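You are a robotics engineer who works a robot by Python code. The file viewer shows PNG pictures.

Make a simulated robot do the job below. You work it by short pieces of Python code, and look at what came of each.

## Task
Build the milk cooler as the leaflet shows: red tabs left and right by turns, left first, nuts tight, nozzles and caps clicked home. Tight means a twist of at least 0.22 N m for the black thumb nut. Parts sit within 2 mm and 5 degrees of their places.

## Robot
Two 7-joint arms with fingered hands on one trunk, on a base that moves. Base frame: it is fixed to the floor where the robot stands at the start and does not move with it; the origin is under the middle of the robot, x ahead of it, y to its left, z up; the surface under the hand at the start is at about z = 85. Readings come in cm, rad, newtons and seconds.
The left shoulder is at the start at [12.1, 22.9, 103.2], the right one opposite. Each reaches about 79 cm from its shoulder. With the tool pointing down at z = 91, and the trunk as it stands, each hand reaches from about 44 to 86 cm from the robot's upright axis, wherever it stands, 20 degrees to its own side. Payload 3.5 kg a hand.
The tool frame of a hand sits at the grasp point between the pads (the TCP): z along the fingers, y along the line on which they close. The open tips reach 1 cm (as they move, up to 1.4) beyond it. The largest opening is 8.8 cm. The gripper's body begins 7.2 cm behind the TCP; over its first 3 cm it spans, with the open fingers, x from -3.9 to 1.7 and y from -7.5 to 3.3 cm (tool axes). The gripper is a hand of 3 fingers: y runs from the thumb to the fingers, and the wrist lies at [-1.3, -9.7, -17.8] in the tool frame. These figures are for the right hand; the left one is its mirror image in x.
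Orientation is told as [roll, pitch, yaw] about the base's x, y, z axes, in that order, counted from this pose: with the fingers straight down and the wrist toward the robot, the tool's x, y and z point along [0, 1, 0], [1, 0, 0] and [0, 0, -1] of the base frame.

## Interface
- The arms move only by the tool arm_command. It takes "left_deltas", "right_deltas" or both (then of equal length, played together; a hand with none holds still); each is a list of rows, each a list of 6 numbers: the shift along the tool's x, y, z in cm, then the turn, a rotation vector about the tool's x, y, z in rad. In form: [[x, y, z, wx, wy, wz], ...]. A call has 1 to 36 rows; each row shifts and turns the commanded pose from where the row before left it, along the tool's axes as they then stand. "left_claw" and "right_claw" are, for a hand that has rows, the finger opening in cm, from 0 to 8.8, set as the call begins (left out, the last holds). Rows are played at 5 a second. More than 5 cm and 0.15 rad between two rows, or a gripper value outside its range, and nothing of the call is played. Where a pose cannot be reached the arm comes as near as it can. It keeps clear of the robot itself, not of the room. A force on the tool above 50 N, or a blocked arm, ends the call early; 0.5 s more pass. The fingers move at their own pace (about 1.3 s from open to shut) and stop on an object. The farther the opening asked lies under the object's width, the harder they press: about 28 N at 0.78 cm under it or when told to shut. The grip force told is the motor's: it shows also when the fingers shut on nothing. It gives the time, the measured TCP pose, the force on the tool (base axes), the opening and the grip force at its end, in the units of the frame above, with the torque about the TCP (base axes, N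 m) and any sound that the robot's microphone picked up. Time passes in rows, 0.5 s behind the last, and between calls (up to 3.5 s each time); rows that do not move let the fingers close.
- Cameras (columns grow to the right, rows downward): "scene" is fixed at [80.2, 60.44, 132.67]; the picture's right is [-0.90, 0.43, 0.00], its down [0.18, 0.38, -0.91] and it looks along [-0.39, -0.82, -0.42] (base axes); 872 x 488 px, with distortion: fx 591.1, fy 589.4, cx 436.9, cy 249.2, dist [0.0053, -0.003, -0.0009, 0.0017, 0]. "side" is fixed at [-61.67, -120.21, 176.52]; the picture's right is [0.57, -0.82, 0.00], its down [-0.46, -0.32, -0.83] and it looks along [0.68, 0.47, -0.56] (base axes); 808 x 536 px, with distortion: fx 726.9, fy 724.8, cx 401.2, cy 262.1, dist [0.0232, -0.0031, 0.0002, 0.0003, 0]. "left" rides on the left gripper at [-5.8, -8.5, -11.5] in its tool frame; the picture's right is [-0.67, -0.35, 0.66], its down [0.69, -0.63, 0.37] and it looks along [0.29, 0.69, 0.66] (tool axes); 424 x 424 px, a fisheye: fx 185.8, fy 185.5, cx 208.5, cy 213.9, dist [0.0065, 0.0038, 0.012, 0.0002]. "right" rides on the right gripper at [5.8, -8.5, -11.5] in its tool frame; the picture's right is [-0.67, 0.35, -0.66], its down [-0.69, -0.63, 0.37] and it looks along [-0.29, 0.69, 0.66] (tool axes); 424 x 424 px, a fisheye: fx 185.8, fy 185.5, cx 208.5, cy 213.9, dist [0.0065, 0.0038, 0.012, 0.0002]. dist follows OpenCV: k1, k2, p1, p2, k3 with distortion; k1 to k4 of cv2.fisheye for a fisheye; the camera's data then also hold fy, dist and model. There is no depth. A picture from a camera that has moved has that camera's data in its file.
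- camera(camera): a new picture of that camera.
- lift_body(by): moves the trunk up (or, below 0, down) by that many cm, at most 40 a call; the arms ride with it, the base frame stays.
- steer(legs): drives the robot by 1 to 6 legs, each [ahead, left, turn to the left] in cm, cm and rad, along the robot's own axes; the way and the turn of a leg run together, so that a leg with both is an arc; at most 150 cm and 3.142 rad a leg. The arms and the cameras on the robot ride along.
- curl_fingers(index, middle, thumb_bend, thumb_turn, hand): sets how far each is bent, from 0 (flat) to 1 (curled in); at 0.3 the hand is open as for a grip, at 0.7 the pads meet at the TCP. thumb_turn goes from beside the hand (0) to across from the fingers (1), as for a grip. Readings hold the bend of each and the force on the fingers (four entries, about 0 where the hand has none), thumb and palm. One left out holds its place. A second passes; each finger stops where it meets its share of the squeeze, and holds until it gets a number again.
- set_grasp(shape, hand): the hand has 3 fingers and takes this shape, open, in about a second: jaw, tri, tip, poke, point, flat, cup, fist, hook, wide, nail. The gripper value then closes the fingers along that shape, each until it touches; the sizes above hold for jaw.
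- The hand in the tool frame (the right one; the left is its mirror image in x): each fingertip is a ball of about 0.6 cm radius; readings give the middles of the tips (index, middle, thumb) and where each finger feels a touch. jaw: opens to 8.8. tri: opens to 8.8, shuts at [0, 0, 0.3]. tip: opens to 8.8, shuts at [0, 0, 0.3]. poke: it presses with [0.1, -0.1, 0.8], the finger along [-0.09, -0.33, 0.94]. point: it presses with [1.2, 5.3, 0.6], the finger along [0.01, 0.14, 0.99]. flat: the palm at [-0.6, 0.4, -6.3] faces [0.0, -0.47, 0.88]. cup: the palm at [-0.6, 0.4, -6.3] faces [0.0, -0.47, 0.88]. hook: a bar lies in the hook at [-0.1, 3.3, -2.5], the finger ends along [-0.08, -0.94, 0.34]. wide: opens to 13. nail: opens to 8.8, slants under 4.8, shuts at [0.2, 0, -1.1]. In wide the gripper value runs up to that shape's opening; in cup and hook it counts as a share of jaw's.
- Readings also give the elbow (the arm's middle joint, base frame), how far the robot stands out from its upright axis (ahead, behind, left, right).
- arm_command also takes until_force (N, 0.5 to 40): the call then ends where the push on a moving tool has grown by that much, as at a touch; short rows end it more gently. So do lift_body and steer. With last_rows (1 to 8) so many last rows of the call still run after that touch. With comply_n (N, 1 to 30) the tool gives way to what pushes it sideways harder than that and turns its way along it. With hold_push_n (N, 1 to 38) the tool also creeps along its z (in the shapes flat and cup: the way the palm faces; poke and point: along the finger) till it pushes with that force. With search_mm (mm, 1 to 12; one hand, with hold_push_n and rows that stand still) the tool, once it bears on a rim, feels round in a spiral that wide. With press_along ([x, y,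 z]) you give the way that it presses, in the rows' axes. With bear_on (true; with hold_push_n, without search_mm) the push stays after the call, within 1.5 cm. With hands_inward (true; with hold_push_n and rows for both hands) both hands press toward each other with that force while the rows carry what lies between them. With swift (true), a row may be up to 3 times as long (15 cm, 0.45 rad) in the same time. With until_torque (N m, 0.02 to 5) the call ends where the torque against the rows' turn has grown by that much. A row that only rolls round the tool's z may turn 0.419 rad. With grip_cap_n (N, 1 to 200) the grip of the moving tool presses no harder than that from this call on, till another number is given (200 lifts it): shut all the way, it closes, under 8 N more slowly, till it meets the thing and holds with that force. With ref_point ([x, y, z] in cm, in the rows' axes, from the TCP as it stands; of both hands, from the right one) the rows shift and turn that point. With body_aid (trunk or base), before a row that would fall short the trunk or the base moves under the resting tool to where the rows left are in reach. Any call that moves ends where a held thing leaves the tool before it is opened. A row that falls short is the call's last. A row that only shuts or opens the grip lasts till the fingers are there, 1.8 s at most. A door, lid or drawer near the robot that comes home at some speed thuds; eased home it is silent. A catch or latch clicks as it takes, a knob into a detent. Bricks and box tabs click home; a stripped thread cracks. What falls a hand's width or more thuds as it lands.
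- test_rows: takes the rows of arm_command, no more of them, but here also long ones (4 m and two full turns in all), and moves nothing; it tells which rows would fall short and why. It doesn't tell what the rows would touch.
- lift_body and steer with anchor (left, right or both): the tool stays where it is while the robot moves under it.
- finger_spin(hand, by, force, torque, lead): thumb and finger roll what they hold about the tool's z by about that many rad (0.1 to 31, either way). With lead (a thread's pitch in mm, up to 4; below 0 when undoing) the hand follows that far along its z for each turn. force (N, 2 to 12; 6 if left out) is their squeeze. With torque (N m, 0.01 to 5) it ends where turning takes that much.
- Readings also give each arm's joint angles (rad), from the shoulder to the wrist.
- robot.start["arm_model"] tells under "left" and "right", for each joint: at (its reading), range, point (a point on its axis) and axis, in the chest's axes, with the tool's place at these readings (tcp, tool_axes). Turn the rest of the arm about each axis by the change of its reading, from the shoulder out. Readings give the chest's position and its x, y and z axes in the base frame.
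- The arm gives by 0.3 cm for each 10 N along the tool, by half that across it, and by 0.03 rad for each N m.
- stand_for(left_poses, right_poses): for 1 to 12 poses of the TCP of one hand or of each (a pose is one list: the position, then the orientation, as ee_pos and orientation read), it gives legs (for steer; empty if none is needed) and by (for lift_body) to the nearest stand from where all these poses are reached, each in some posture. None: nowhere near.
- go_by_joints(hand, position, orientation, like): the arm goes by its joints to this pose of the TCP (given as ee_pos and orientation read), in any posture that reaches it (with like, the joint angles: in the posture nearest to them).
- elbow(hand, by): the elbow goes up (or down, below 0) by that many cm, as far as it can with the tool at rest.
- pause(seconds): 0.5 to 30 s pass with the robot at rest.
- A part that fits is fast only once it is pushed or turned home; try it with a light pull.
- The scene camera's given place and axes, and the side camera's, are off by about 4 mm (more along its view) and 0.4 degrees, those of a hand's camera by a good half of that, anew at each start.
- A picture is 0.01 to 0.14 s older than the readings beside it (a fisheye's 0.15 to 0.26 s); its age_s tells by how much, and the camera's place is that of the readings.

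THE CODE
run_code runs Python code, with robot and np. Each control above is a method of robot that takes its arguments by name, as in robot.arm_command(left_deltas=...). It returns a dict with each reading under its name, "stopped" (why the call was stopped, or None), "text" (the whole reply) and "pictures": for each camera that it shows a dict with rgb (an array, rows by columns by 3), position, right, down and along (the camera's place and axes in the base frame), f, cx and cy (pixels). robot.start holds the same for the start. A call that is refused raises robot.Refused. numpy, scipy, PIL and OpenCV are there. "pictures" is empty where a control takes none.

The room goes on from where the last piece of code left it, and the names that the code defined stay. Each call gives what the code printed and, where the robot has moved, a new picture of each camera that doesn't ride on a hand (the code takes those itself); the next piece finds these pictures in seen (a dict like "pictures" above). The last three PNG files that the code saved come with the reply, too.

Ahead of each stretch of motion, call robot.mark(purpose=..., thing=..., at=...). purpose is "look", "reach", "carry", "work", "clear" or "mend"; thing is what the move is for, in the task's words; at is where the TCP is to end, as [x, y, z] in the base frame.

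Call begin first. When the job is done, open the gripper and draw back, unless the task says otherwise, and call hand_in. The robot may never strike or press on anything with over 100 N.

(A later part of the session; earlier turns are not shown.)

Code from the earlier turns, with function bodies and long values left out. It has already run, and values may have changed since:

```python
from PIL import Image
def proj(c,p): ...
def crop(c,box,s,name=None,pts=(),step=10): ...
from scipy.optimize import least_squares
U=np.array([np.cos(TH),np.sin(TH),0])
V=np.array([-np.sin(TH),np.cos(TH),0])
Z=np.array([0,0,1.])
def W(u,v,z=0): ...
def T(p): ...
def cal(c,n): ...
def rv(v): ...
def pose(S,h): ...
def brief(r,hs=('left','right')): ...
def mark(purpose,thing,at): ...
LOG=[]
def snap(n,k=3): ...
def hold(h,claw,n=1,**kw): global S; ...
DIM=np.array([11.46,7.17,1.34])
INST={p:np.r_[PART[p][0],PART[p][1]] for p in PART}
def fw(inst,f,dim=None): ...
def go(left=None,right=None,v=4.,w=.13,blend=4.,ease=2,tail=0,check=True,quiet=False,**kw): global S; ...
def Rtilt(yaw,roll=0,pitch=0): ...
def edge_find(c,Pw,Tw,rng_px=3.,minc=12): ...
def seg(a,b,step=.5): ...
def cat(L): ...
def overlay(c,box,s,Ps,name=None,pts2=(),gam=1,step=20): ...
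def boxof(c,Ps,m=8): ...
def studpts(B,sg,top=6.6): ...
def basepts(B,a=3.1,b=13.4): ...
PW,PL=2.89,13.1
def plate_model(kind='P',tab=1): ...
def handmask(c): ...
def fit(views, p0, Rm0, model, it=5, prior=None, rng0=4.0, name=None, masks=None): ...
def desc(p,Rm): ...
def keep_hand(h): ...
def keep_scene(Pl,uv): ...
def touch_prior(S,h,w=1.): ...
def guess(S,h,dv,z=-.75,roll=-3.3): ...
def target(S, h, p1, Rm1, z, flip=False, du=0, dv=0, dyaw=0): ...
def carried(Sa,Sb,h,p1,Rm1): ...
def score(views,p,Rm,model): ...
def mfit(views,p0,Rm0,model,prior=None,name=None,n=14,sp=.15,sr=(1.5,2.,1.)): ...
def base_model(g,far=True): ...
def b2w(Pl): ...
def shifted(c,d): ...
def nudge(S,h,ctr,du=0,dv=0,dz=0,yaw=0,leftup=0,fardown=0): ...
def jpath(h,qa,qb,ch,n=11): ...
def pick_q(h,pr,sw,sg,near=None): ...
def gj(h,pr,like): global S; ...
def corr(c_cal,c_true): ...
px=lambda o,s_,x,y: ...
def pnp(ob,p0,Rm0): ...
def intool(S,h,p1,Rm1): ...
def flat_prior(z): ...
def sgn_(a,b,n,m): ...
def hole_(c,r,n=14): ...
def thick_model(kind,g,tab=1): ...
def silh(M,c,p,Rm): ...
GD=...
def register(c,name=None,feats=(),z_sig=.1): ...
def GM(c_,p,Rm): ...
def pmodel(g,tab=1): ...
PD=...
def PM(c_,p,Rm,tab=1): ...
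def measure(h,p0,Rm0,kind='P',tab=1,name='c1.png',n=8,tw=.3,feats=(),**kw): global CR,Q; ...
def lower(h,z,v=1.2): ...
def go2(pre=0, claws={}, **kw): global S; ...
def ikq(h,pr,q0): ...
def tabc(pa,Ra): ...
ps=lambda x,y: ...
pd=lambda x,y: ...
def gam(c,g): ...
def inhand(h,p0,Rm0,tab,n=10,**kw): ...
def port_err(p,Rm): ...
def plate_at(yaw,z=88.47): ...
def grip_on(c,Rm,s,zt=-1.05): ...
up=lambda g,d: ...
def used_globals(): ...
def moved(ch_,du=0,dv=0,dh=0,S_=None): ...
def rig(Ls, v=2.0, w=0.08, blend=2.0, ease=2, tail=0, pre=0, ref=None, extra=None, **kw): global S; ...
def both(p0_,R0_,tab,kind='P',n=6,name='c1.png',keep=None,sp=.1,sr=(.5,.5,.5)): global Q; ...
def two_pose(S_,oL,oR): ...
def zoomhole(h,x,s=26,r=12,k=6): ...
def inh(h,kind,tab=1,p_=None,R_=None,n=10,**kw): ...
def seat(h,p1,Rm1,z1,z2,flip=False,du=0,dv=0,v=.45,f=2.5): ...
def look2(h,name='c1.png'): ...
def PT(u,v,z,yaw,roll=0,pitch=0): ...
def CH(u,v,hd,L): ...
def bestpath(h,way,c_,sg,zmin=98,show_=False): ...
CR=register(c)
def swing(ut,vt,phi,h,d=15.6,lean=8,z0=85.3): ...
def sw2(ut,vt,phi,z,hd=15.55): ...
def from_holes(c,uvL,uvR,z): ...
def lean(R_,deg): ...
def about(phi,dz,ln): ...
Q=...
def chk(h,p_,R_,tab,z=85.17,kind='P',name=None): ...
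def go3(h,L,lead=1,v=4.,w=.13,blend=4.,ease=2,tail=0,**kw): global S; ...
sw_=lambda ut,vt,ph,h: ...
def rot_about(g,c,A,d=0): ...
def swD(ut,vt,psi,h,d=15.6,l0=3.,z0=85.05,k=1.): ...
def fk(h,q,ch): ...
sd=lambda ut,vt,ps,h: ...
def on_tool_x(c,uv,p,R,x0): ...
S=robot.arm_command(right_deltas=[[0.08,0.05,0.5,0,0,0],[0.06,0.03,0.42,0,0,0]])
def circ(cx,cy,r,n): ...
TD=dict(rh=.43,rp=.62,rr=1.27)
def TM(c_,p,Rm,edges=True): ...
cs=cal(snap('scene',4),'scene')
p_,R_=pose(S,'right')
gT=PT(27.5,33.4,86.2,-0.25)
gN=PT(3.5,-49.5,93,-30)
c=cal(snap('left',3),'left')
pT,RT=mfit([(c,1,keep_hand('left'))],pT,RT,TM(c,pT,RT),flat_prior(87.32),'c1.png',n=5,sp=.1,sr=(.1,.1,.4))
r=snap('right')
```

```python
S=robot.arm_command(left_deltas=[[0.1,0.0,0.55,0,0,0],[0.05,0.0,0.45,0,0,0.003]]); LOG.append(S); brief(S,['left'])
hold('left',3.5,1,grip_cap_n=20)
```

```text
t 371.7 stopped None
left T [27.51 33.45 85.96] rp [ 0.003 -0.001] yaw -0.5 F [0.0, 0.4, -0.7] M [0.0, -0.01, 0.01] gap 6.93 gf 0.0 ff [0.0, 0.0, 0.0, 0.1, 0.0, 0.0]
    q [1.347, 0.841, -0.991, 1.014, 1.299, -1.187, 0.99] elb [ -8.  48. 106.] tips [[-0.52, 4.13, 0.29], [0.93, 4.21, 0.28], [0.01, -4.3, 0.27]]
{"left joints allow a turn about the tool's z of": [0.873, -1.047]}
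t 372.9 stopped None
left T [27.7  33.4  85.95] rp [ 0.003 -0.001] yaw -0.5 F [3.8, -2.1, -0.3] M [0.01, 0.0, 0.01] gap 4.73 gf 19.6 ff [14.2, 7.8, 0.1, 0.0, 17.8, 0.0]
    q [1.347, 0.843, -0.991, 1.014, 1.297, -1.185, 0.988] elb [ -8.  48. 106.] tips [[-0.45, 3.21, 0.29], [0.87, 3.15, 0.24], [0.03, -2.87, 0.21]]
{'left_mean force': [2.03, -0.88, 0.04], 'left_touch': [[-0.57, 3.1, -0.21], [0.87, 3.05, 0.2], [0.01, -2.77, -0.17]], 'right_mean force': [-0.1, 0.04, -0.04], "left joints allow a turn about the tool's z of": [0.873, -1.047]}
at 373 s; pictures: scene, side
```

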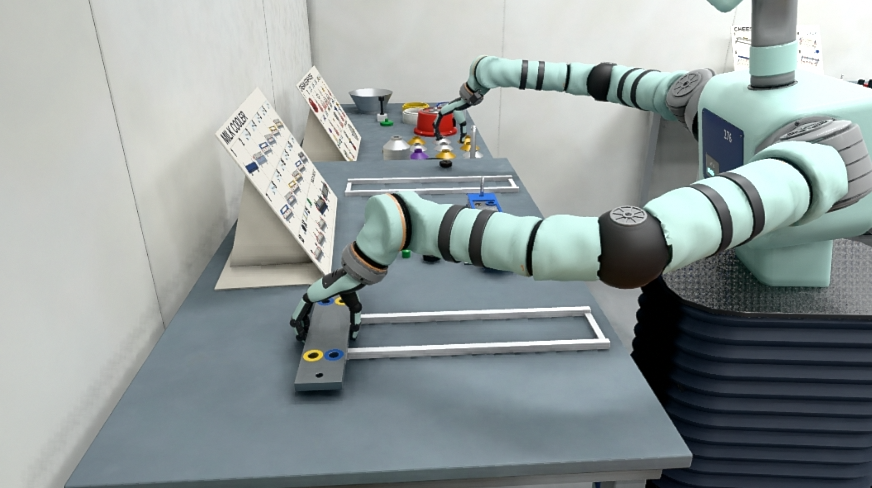

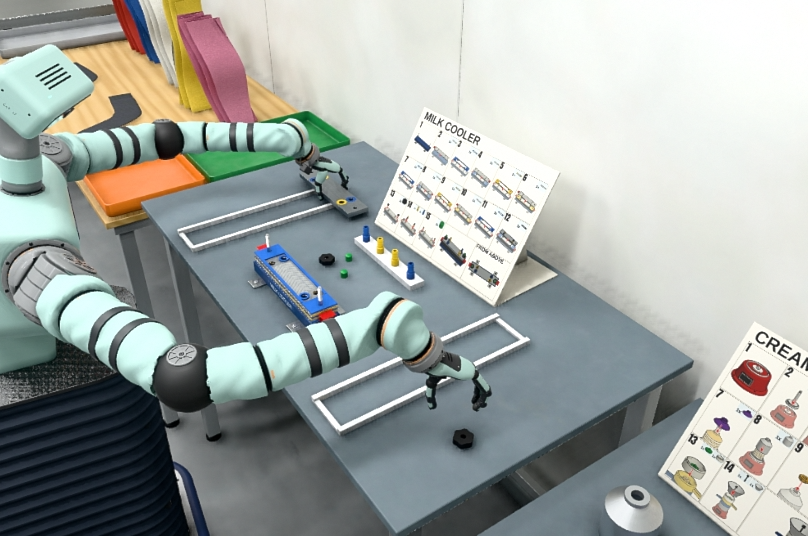

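```python
p_,R_=pose(S,'left')
mark('carry','top plate',W(0,0,95.5))
go(left=[(p_+3.5*Z,R_)],v=1.0,ease=1,tail=3)
def tprior(S,h,w=.3,th=1.15):
    p,R=pose(S,h); ts=[p+R@np.array(t) for t in S.get(h+'_touch',[]) if t is not None]
    def f(c,Rm):
        q=(np.array(ts)-c)@Rm
        return w*np.r_[(q[:,2]+th)/.3,(np.abs(q[:,0])-PW)/.06]
    return f
p2_,R2_=pose(S,'left')
c=cal(snap('left',3),'left'); pT,RT=mfit([(c,1,keep_hand('left'))],p2_+R2_@np.array([0,.15,-1.45]),RT,TM(c,pT,RT),tprior(S,'left'),'c1.png',n=16,sp=.15,sr=(2.5,2.5,1.)); intool(S,'left',pT,RT)
```

```text
rows 5
t 374.7 stopped None
left T [27.66 33.52 89.51] rp [ 0.003 -0.001] yaw -0.5 F [0.2, 0.2, -5.1] M [-0.01, 0.02, 0.01] gap 4.04 gf 19.9 ff [16.3, 2.1, 0.1, 0.0, 19.9, 0.0]
    q [1.391, 0.871, -0.969, 1.045, 1.349, -1.271, 1.002] elb [ -8.  48. 107.] tips [[-0.64, 3.02, 0.28], [0.95, 2.45, 0.25], [-0.15, -2.81, 0.17]]
{'left_mean force': [-0.18, -0.13, -4.62], 'left_touch': [[-0.73, 3.19, -0.85], [0.94, 3.22, -0.97], [-0.1, -2.66, -0.15]], 'right_mean force': [-0.23, 0.01, 0.33], "left joints allow a turn about the tool's z of": [0.873, -1.047]}
scores [48, 40, 40, 36, 36, 35, 35, 31, 30, 28, 27, 26, 25, 25, 23, 22]
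centre [27.845 33.091 90.104] holes [28.111 44.571 90.37 ] [27.578 21.61  89.838] yaw -1.33  left-up 1.33  far-down -6.79
fit 0.27 [82]
in tool: centre [-0.429  0.193 -0.595] long axis [ 1.     0.014 -0.02 ] across [-0.017  0.993 -0.117]
at 375 s; pictures: scene, side, c1.png
```

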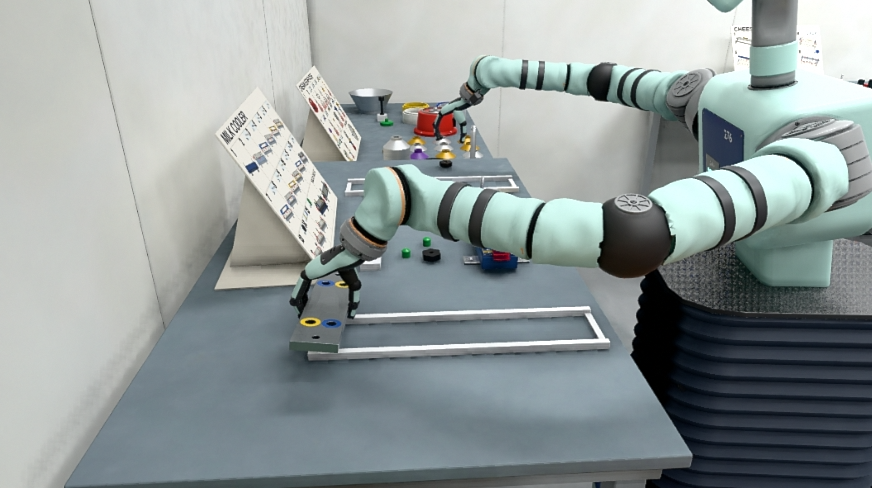

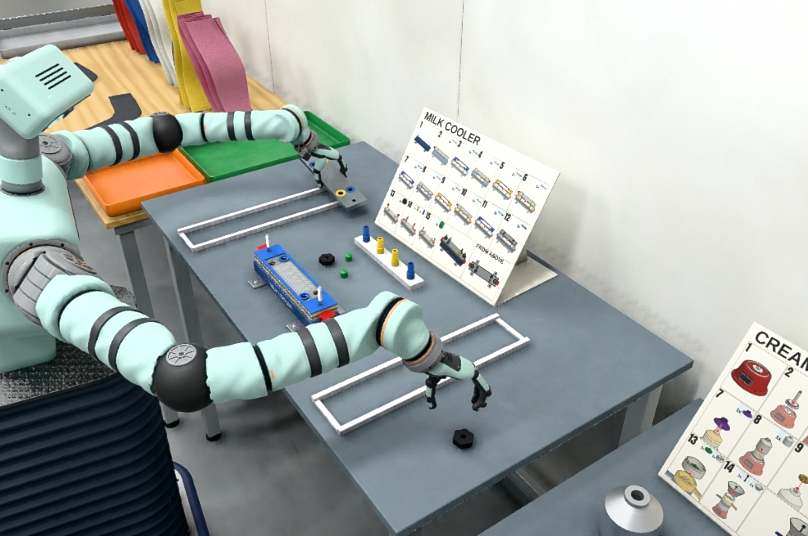

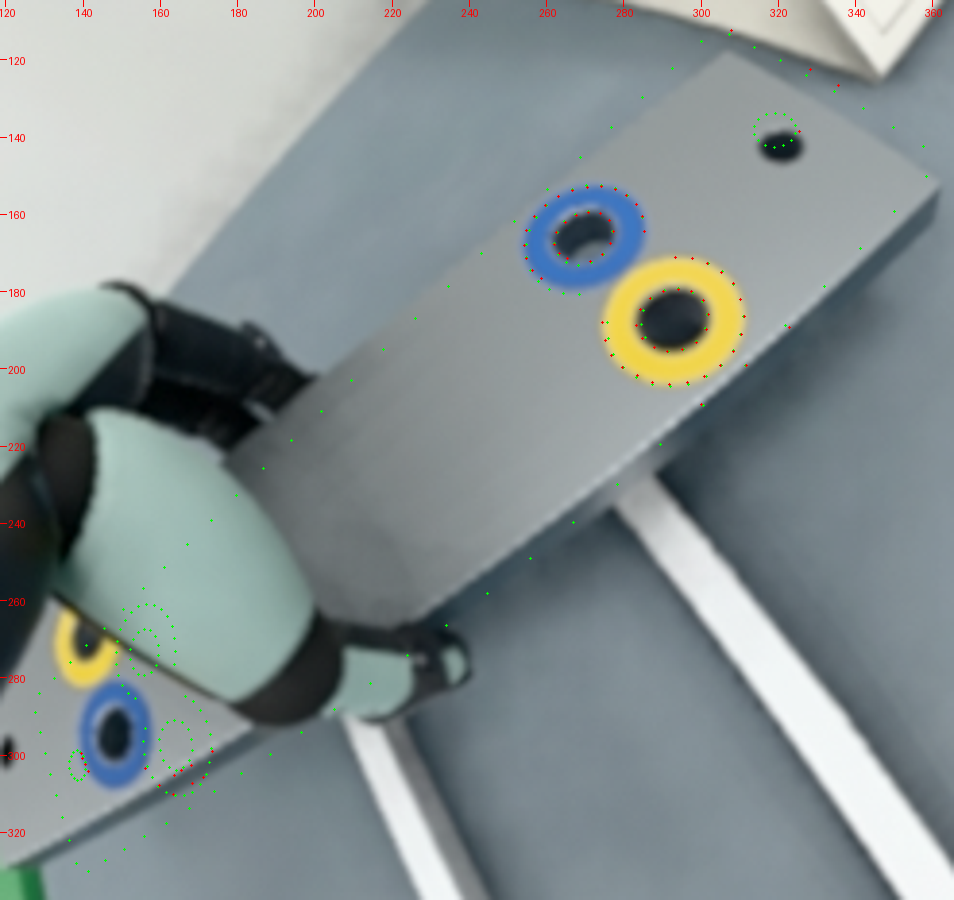

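```python
def pnp(c,obs,p0,R0_):
    Xl=np.array([o[0] for o in obs],float); uv=np.array([o[1] for o in obs],float)
    s=least_squares(lambda x:(proj(c,p0+x[:3]+Xl@(R0_@rv(x[3:])).T)-uv).ravel(),np.zeros(6)); print('pnp rms',np.sqrt(np.mean(s.fun**2)).round(2))
    return p0+s.x[:3],R0_@rv(s.x[3:])
obs=[((0,-DIM[0],0),(320.5,142.3)),((DIM[2],-DIM[1],0),(269.5,165.8)),((-DIM[2],-DIM[1],0),(292.5,187.5)),((-DIM[2],DIM[1],0),(148,294.5)),((DIM[2],DIM[1],0),(140.5,270)),((0,DIM[0],0),(120,299))]
pT,RT=pnp(c,obs,pT,RT); desc(pT,RT)
pT,RT=mfit([(c,1,keep_hand('left'))],pT,RT,TM(c,pT,RT),None,'c1.png',n=5,sp=.05,sr=(.5,.5,.3)); intool(S,'left',pT,RT)
```

```text
pnp rms 0.34
centre [27.806 33.061 91.08 ] holes [28.141 44.431 92.678] [27.472 21.691 89.483] yaw -1.69  left-up 8.00  far-down -6.95
scores [140, 140, 140, 140, 140]
centre [27.82  33.026 91.047] holes [28.138 44.394 92.664] [27.501 21.658 89.43 ] yaw -1.60  left-up 8.09  far-down -5.99
fit 0.19 [161]
in tool: centre [-0.492  0.17  -1.538] long axis [ 0.99   0.019 -0.138] across [-0.034  0.994 -0.102]
at 375 s; pictures: c1.png
```

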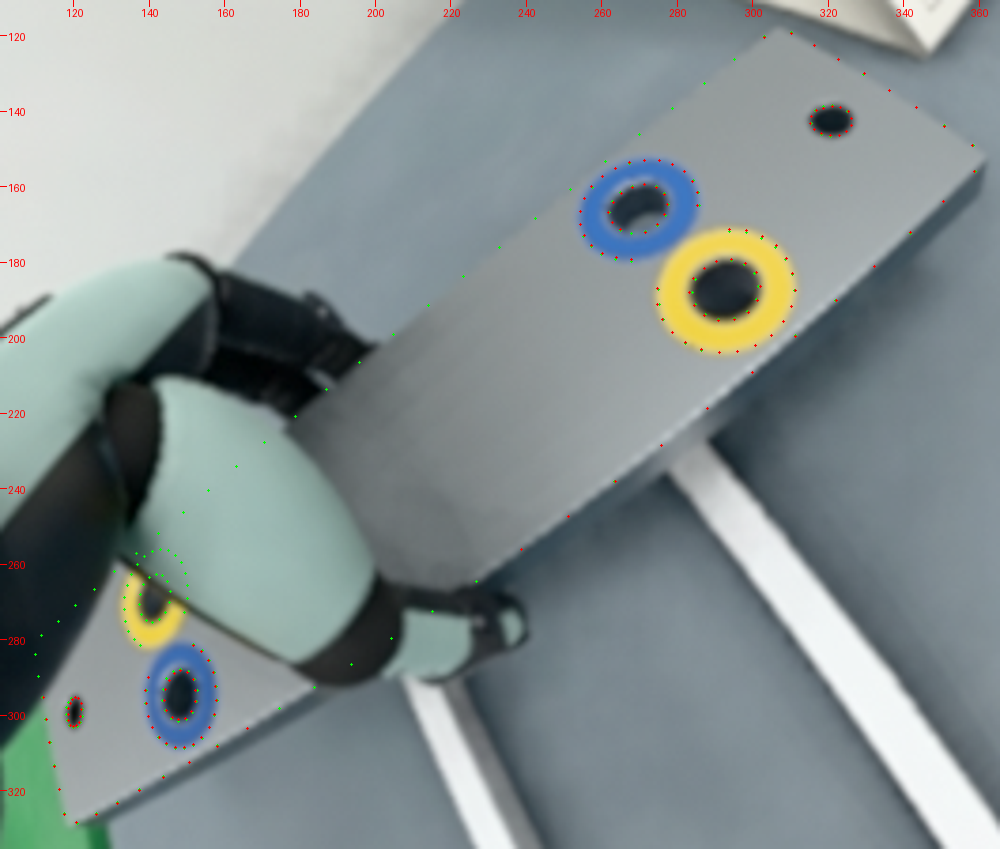

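```python
S=robot.pause(seconds=0.7); LOG.append(S); brief(S,['left'])
c=cal(snap('left',3),'left'); pT,RT=mfit([(c,1,keep_hand('left'))],pT,RT,TM(c,pT,RT),None,'c1.png',n=14,sp=.08,sr=(2.,1.,.4)); intool(S,'left',pT,RT)
```

```text
t 375.4 stopped None
left T [27.67 33.53 89.5 ] rp [ 0.003 -0.001] yaw -0.5 F [-0.5, -0.5, -4.4] M [0.02, 0.0, -0.01] gap 4.03 gf 19.3 ff [16.3, 1.7, 0.0, 0.0, 19.7, 0.0]
    q [1.391, 0.871, -0.969, 1.045, 1.349, -1.271, 1.002] elb [ -8.  48. 107.] tips [[-0.48, 3.0, 0.36], [1.06, 2.42, 0.12], [0.05, -2.78, 0.23]]
{'left_mean force': [0.39, -0.06, -4.52], 'left_touch': [[-0.48, 3.22, -0.74], [1.02, 3.29, -0.97], [0.02, -2.52, -0.17]], 'right_mean force': [0.01, -0.04, -0.02]}
scores [142, 142, 142, 142, 142, 142, 142, 142, 142, 142, 142, 142, 142, 57]
centre [27.829 33.084 91.039] holes [28.028 44.45  92.686] [27.631 21.717 89.391] yaw -1.00  left-up 8.24  far-down -6.23
fit 0.18 [162]
in tool: centre [-0.438  0.17  -1.54 ] long axis [ 0.99   0.009 -0.14 ] across [-0.024  0.994 -0.107]
at 375 s; pictures: scene, side, c1.png
```

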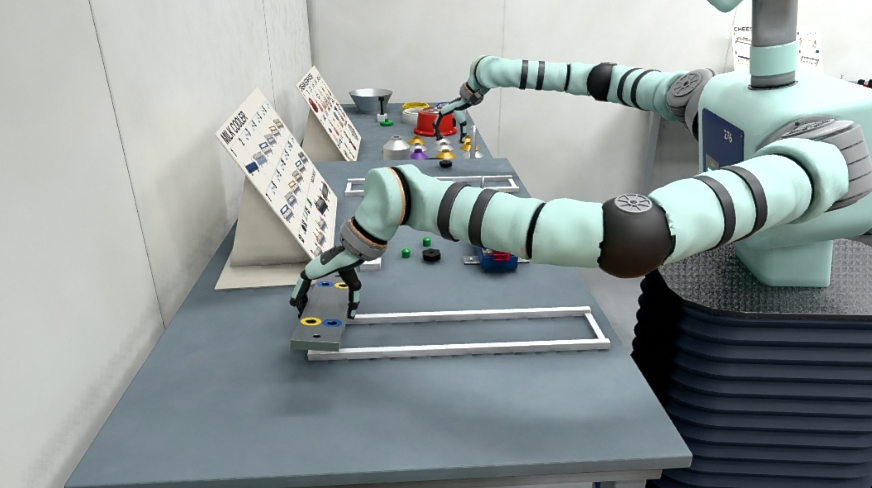

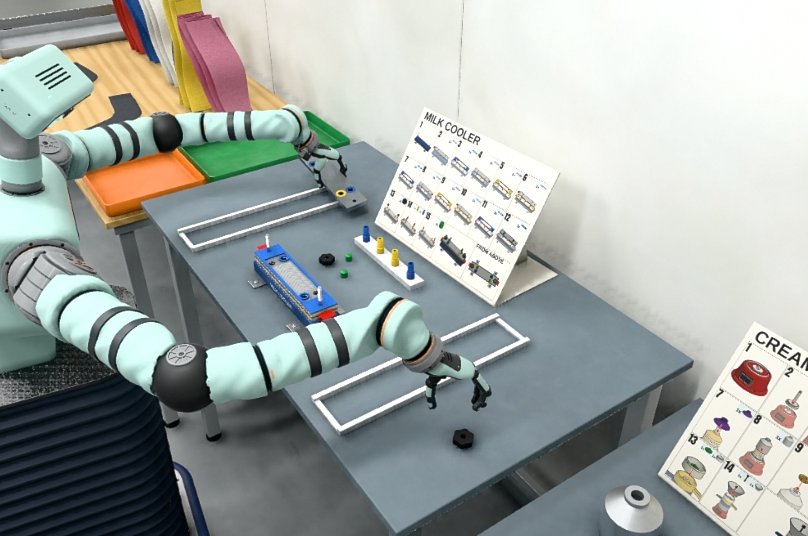

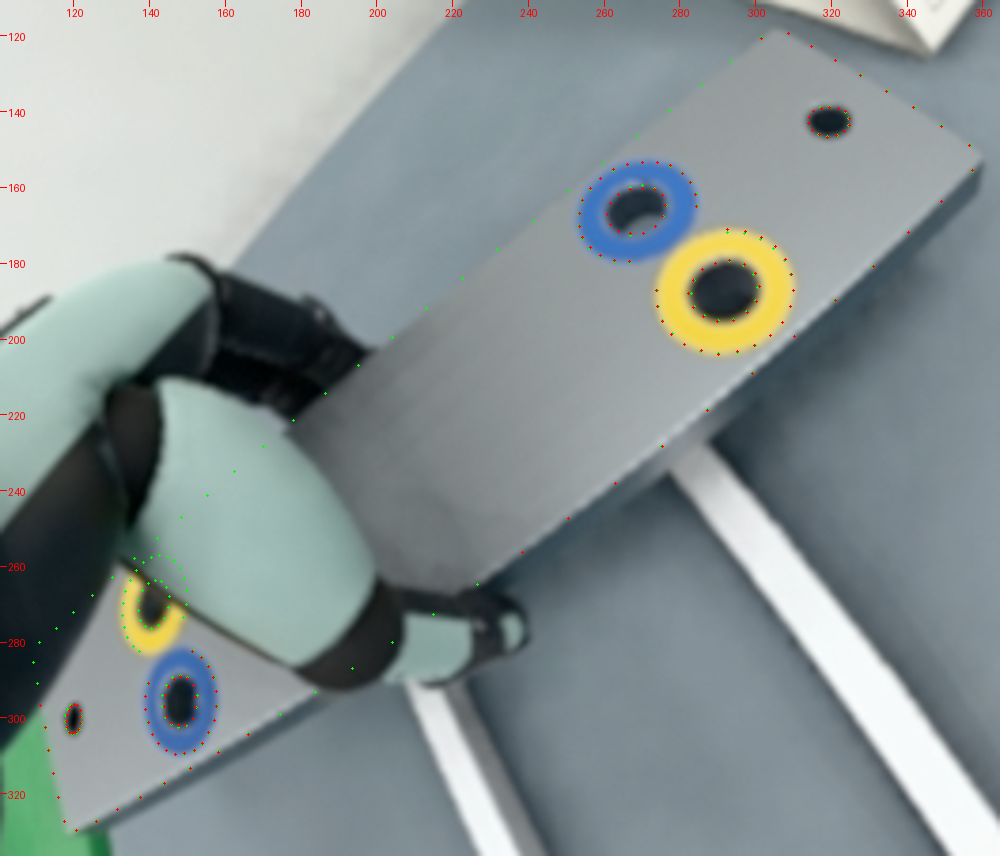

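```python
def measureT(p0,Rm0,n=10,sr=(1.5,1.5,.5),h='left'):
    global Q,CR
    Q={h:snap(h)}; CR=register(cal(Q[h],h)); d=CR['position']-cal(Q[h],h)['position']
    p1,Rm1=mfit([(CR,1,keep_hand(h))],p0+d,Rm0,TM(CR,p0,Rm0),None,'c1.png',n=n,sp=.08,sr=sr)
    print('hole errors (at the underside)',[(T(p1+k*DIM[0]*Rm1[:,1]-1.15*Rm1[:,2])[:2]-T(fw(INST['St'],f_))[:2]).round(2) for k,f_ in ((1,'L'),(-1,'R'))])
    return p1,Rm1
Sa=S; p_,R_=pose(S,'left')
g_=target(S,'left',pT,RT,96.7)
go(left=[(p_+6*Z-4*U-2*V,g_[1]),(g_[0]+1.5*Z+10*V+7*U,g_[1]),g_],v=3.2,w=.06,blend=4,ease=3,tail=4)
pT,RT=carried(Sa,S,'left',pT,RT)
pT,RT=measureT(pT,RT,n=14,sr=(2.,2.5,.6))
```

```text
rows 19
t 380.4 stopped None
left T [-0.44 -0.05 95.17] rp [-0.139  0.109] yaw 0.59 F [-0.7, -0.1, -4.8] M [-0.01, 0.03, 0.03] gap 4.01 gf 17.8 ff [17.0, 1.6, 0.0, 0.0, 18.4, 0.0]
    q [1.794, 0.461, -1.267, 1.7, 1.693, -1.904, 2.429] elb [ -6.  32. 113.] tips [[-0.51, 2.92, 0.25], [1.07, 2.63, 0.3], [0.05, -2.68, 0.15]]
{'left_mean force': [-0.13, 0.07, -4.81], 'left_touch': [[-0.52, 3.28, -0.95], [0.97, 3.29, -1.07], [0.02, -2.48, -0.35]], 'right_mean force': [-0.24, -0.1, 0.08], "left joints allow a turn about the tool's z of": [2.967, -0.873]}
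camera shift u,v,z 0.004 0.119 -0.025 rot mrad [-0.6 -1.   0.4] 48 0
scores [122, 122, 122, 122, 122, 122, 75, 75, 75, 74, 74, 74, 63, 45]
centre [ 0.068 -0.15  96.87 ] holes [ 0.325 11.334 96.873] [ -0.19  -11.634  96.866] yaw -1.28  left-up 0.02  far-down -0.45
fit 0.21 [146]
hole errors (at the underside) [array([ 0.27, -0.06]), array([-0.21, -0.06])]
at 380 s; pictures: scene, side, c1.png
```

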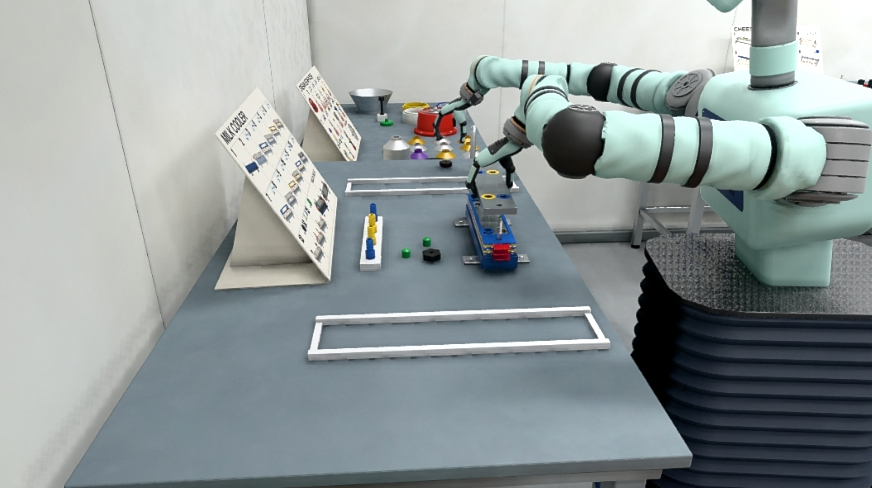

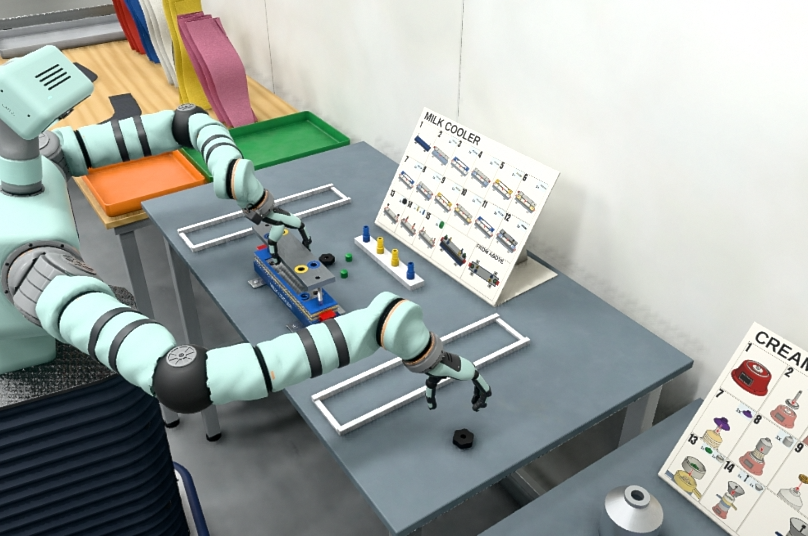

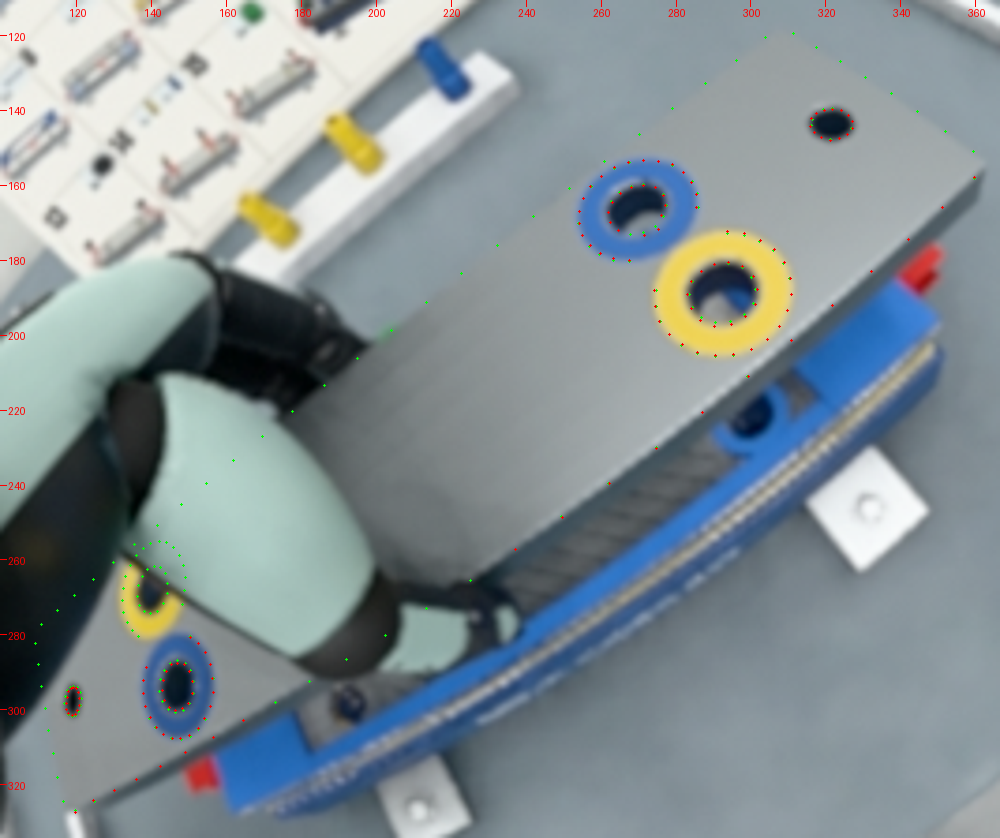

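```python
Sa=S
g_=target(S,'left',pT,RT,96.15)
go(left=[g_],v=.3,w=.008,ease=1,tail=3)
pT,RT=carried(Sa,S,'left',pT,RT); desc(pT,RT)
pT,RT=measureT(pT,RT,n=8,sr=(1.,1.,.6))
```

```text
rows 4
t 381.9 stopped None
left T [-0.4   0.02 94.56] rp [-0.14   0.112] yaw 1.5 F [0.3, -0.8, -4.2] M [-0.02, -0.03, 0.01] gap 3.99 gf 17.7 ff [16.8, 1.5, 0.0, 0.0, 18.1, 0.0]
    q [1.784, 0.461, -1.278, 1.703, 1.682, -1.899, 2.449] elb [ -6.  32. 113.] tips [[-0.51, 2.92, 0.25], [1.07, 2.63, 0.3], [0.09, -2.71, 0.25]]
{'left_mean force': [-0.06, -0.18, -4.52], 'left_touch': [[-0.57, 3.16, -0.94], [0.93, 3.33, -1.1], [-0.02, -2.39, -0.28]], 'right_mean force': [-0.19, 0.2, -0.05], "left joints allow a turn about the tool's z of": [2.967, -0.873]}
centre [ 0.112 -0.072 96.258] holes [ 0.185 11.415 96.249] [  0.04  -11.558  96.268] yaw -0.36  left-up -0.05  far-down -0.28
camera shift u,v,z 0.065 0.084 0.031 rot mrad [ 0.6 -0.9  0.8] 48 0
scores [127, 127, 127, 127, 127, 127, 127, 127]
centre [ 0.059  0.019 96.149] holes [ 0.142 11.505 96.06 ] [ -0.024 -11.467  96.238] yaw -0.41  left-up -0.45  far-down -0.31
fit 0.2 [151]
hole errors (at the underside) [array([0.08, 0.1 ]), array([-0.05,  0.1 ])]
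at 382 s; pictures: scene, side, c1.png
```

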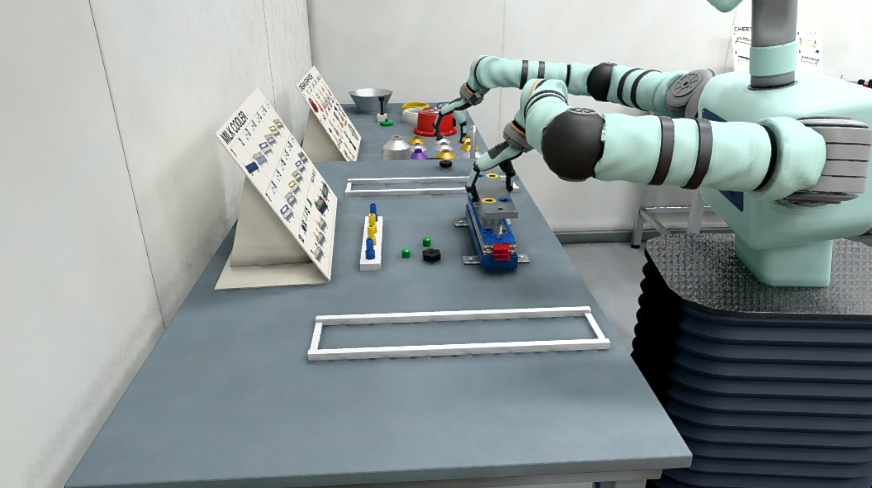

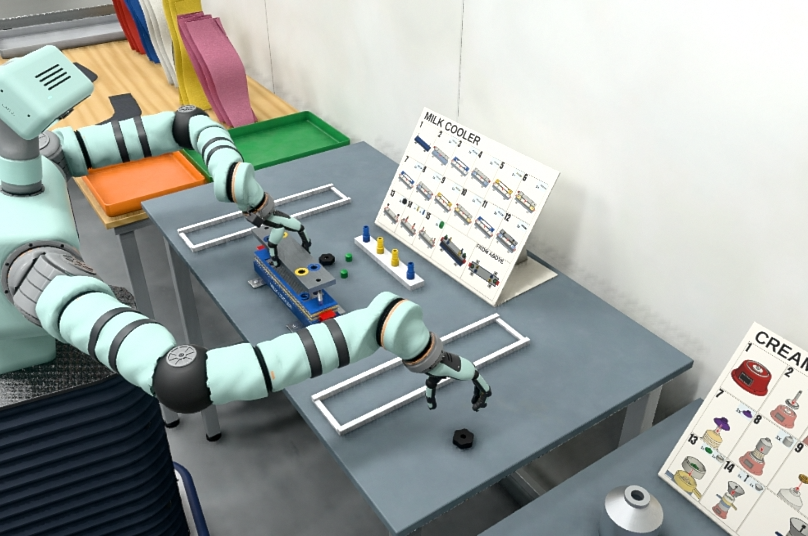

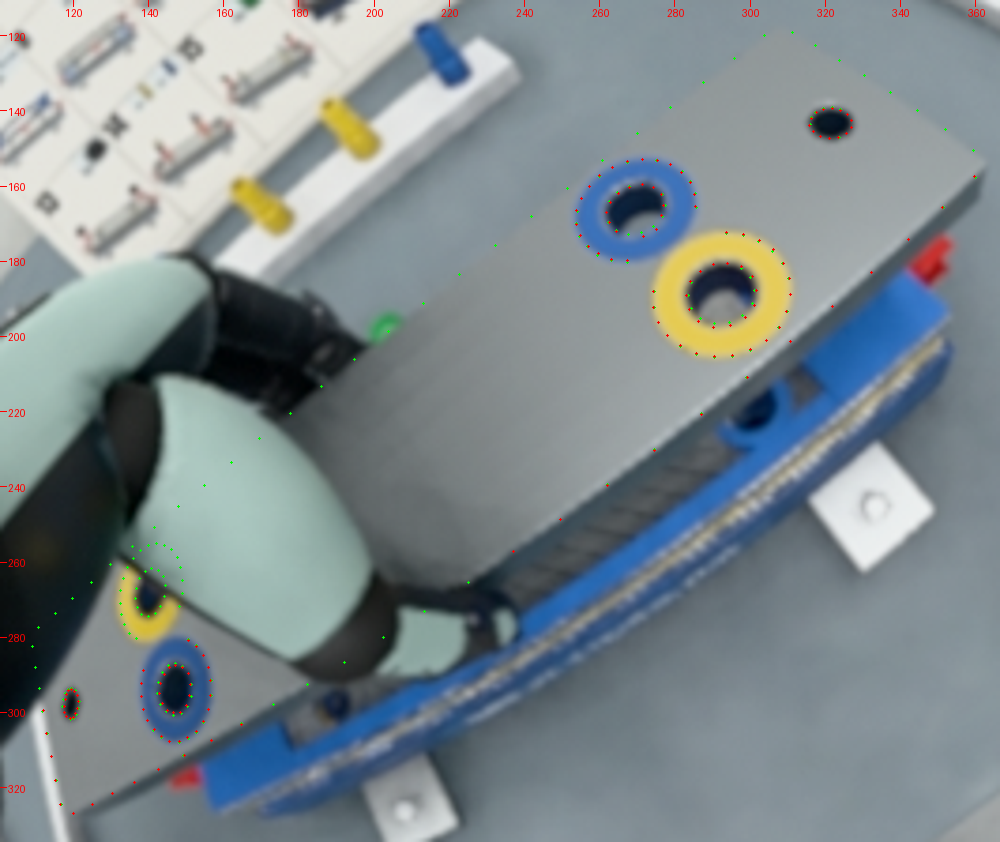

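```python
Sa=S
seat('left',pT,RT,96.05,94.9,v=.3,f=3)
pT,RT=carried(Sa,S,'left',pT,RT); desc(pT,RT)
pT,RT=measureT(pT,RT,n=12,sr=(2.,2.,.6))
c=snap('scene'); crop(c,(450,160,550,280),8,'a.png',step=0)
```

```text
rows 6
t 383.5 stopped None
left T [-0.45 -0.07 93.36] rp [-0.14   0.124] yaw 1.85 F [-0.4, -0.3, -4.2] M [-0.02, -0.02, -0.02] gap 4.01 gf 18.2 ff [16.8, 1.3, 0.0, 0.1, 17.8, 0.0]
    q [1.766, 0.445, -1.29, 1.688, 1.665, -1.885, 2.449] elb [ -6.  32. 113.] tips [[-0.51, 2.92, 0.25], [1.07, 2.63, 0.3], [0.09, -2.71, 0.25]]
{'left_touch': [[-0.6, 3.19, -0.87], [0.93, 3.34, -1.13], [0.0, -2.48, -0.32]], "left joints allow a turn about the tool's z of": [3.142, -0.873]}
centre [ 0.034 -0.059 94.943] holes [ 0.047 11.427 94.849] [  0.022 -11.546  95.037] yaw -0.06  left-up -0.47  far-down 0.37
camera shift u,v,z 0.07 0.163 0.109 rot mrad [-0.2 -1.1  0.1] 48 0
scores [125, 125, 125, 125, 125, 125, 125, 125, 125, 125, 93, 55]
centre [ 0.052 -0.18  94.994] holes [ 0.048 11.307 94.973] [  0.056 -11.666  95.014] yaw 0.02  left-up -0.10  far-down 0.11
fit 0.2 [151]
hole errors (at the underside) [array([-0.02, -0.09]), array([ 0.02, -0.09])]
at 384 s; pictures: scene, side, c1.png, a.png
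```

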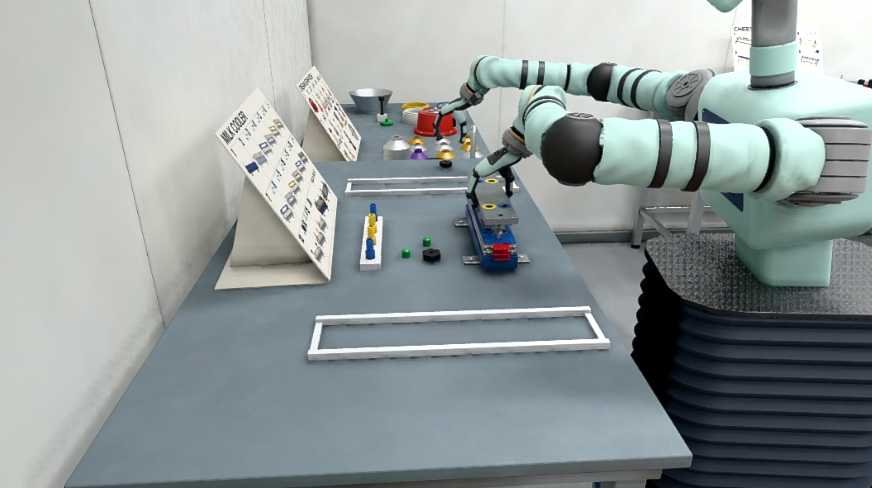

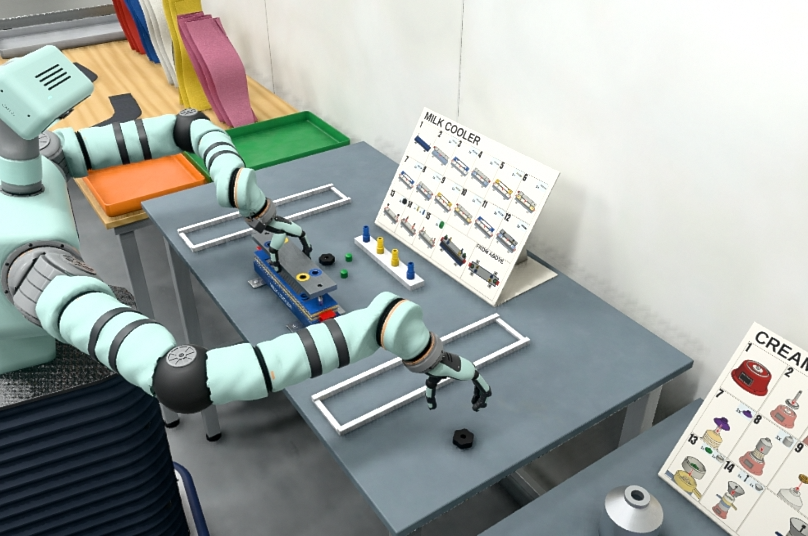

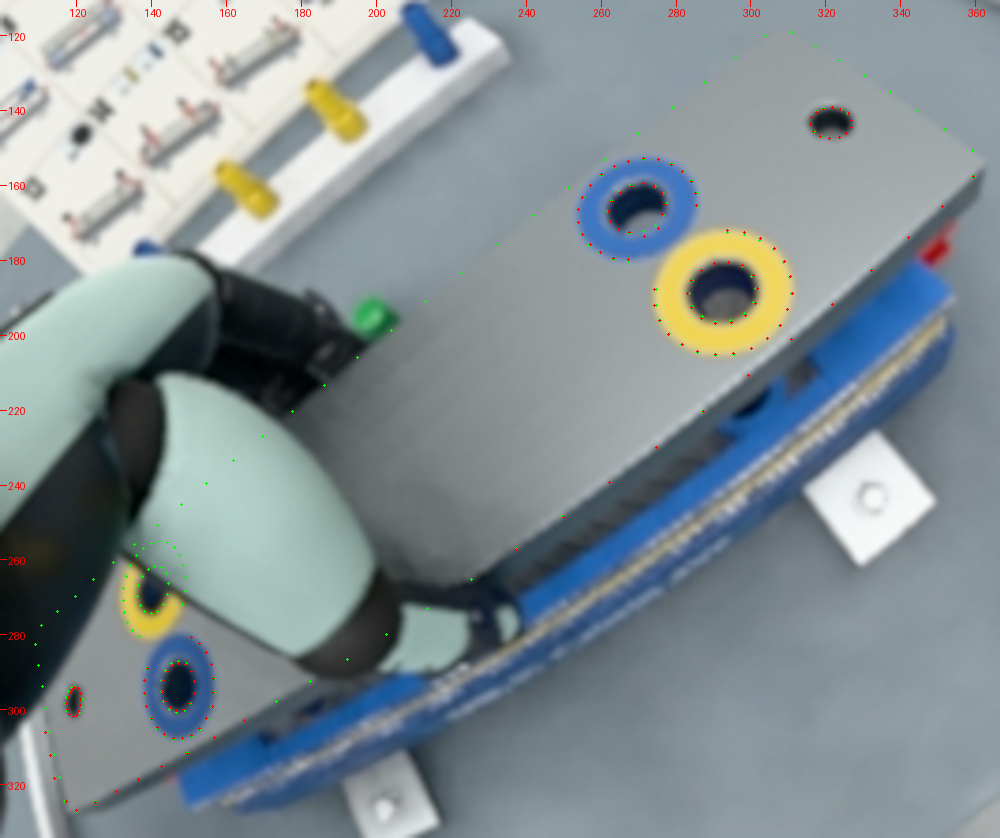

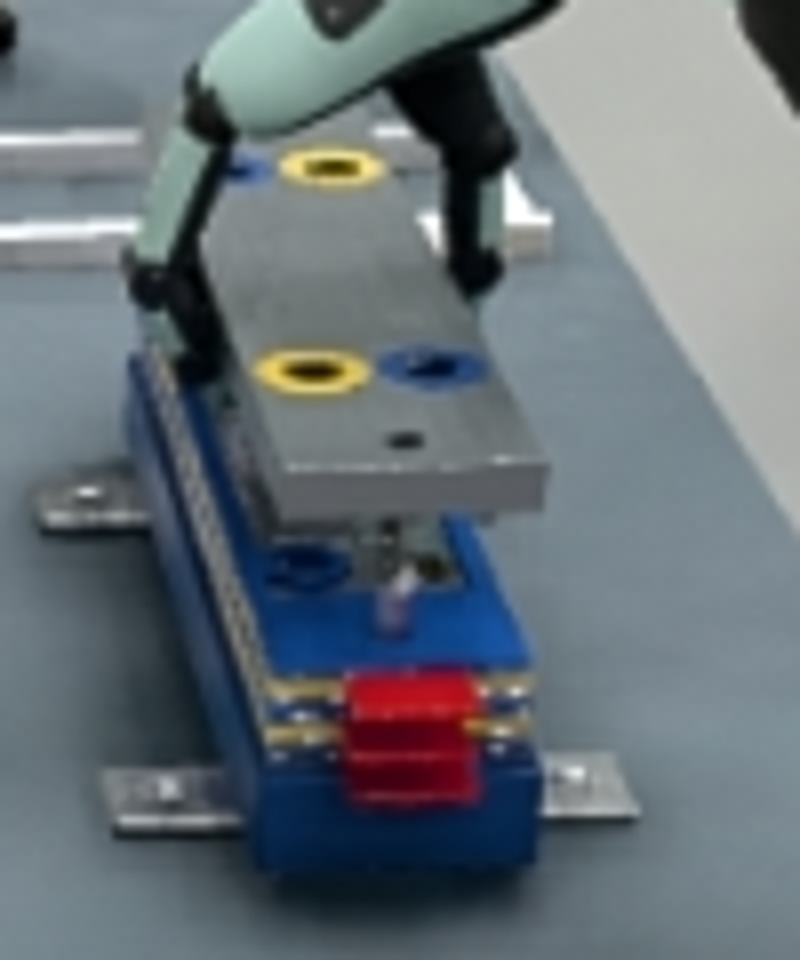

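```python
Sa=S; p_,R_=pose(S,'left')
low=min((p_+R_@np.array(t))[2] for t in S['left_fingertips'])-0.6; print(low)
go(left=[(p_-(low-90.6)*Z+0.03*V,R_)],v=.7,ease=1,until_force=4)
pT,RT=carried(Sa,S,'left',pT,RT)
pT,RT=measureT(pT,RT,n=8,sr=(1.5,1.5,.4))
if abs(np.degrees(np.arcsin(RT[2,1])))<2.5:
    mark('clear','top plate',pose(S,'left')[0])
    hold('left',7.0,1,grip_cap_n=7)
    r=snap('left'); Image.fromarray(r['rgb']).resize((1060,1060),Image.BICUBIC).save('b.png')
    c=snap('scene'); crop(c,(450,160,550,280),8,'a.png',step=0)
```

```text
91.99176650625512
rows 3
t 384.7 stopped None
left T [-0.5   0.03 91.91] rp [-0.139  0.125] yaw 1.79 F [0.2, 0.0, -4.6] M [0.03, 0.04, -0.02] gap 4.01 gf 18.0 ff [16.8, 1.3, 0.0, 0.1, 17.7, 0.0]
    q [1.74, 0.44, -1.304, 1.691, 1.628, -1.868, 2.449] elb [ -6.  32. 111.] tips [[-0.51, 2.92, 0.25], [1.07, 2.63, 0.3], [0.09, -2.71, 0.25]]
{'left_touch': [[-0.56, 3.21, -0.87], [1.01, 3.32, -1.05], [-0.13, -2.52, -0.23]], "left joints allow a turn about the tool's z of": [3.142, -0.873]}
camera shift u,v,z 0.049 0.015 0.071 rot mrad [ 0.4 -0.4 -0.5] 48 0
scores [109, 109, 109, 108, 108, 108, 108, 105]
centre [ 0.053 -0.168 93.622] holes [ 0.032 11.317 93.419] [  0.075 -11.653  93.824] yaw 0.11  left-up -1.01  far-down 0.30
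fit 0.19 [134]
hole errors (at the underside) [array([-0.04, -0.1 ]), array([ 0.04, -0.1 ])]
t 386.3 stopped None
left T [-0.5   0.02 91.94] rp [-0.141  0.123] yaw 1.91 F [0.6, 0.6, -0.1] M [-0.02, -0.03, 0.0] gap 6.73 gf 0.1 ff [0.0, 0.0, 0.0, 0.0, 0.0, 0.1]
    q [1.74, 0.44, -1.304, 1.689, 1.627, -1.868, 2.447] elb [ -6.  32. 112.] tips [[-0.56, 4.08, 0.36], [0.88, 4.08, 0.31], [-0.05, -4.13, 0.19]]
{'left_mean force': [0.1, -0.06, -1.91], 'right_mean force': [-0.04, 0.19, 0.2], "left joints allow a turn about the tool's z of": [3.142, -0.873]}
at 386 s; pictures: scene, side, c1.png, b.png, a.png
```

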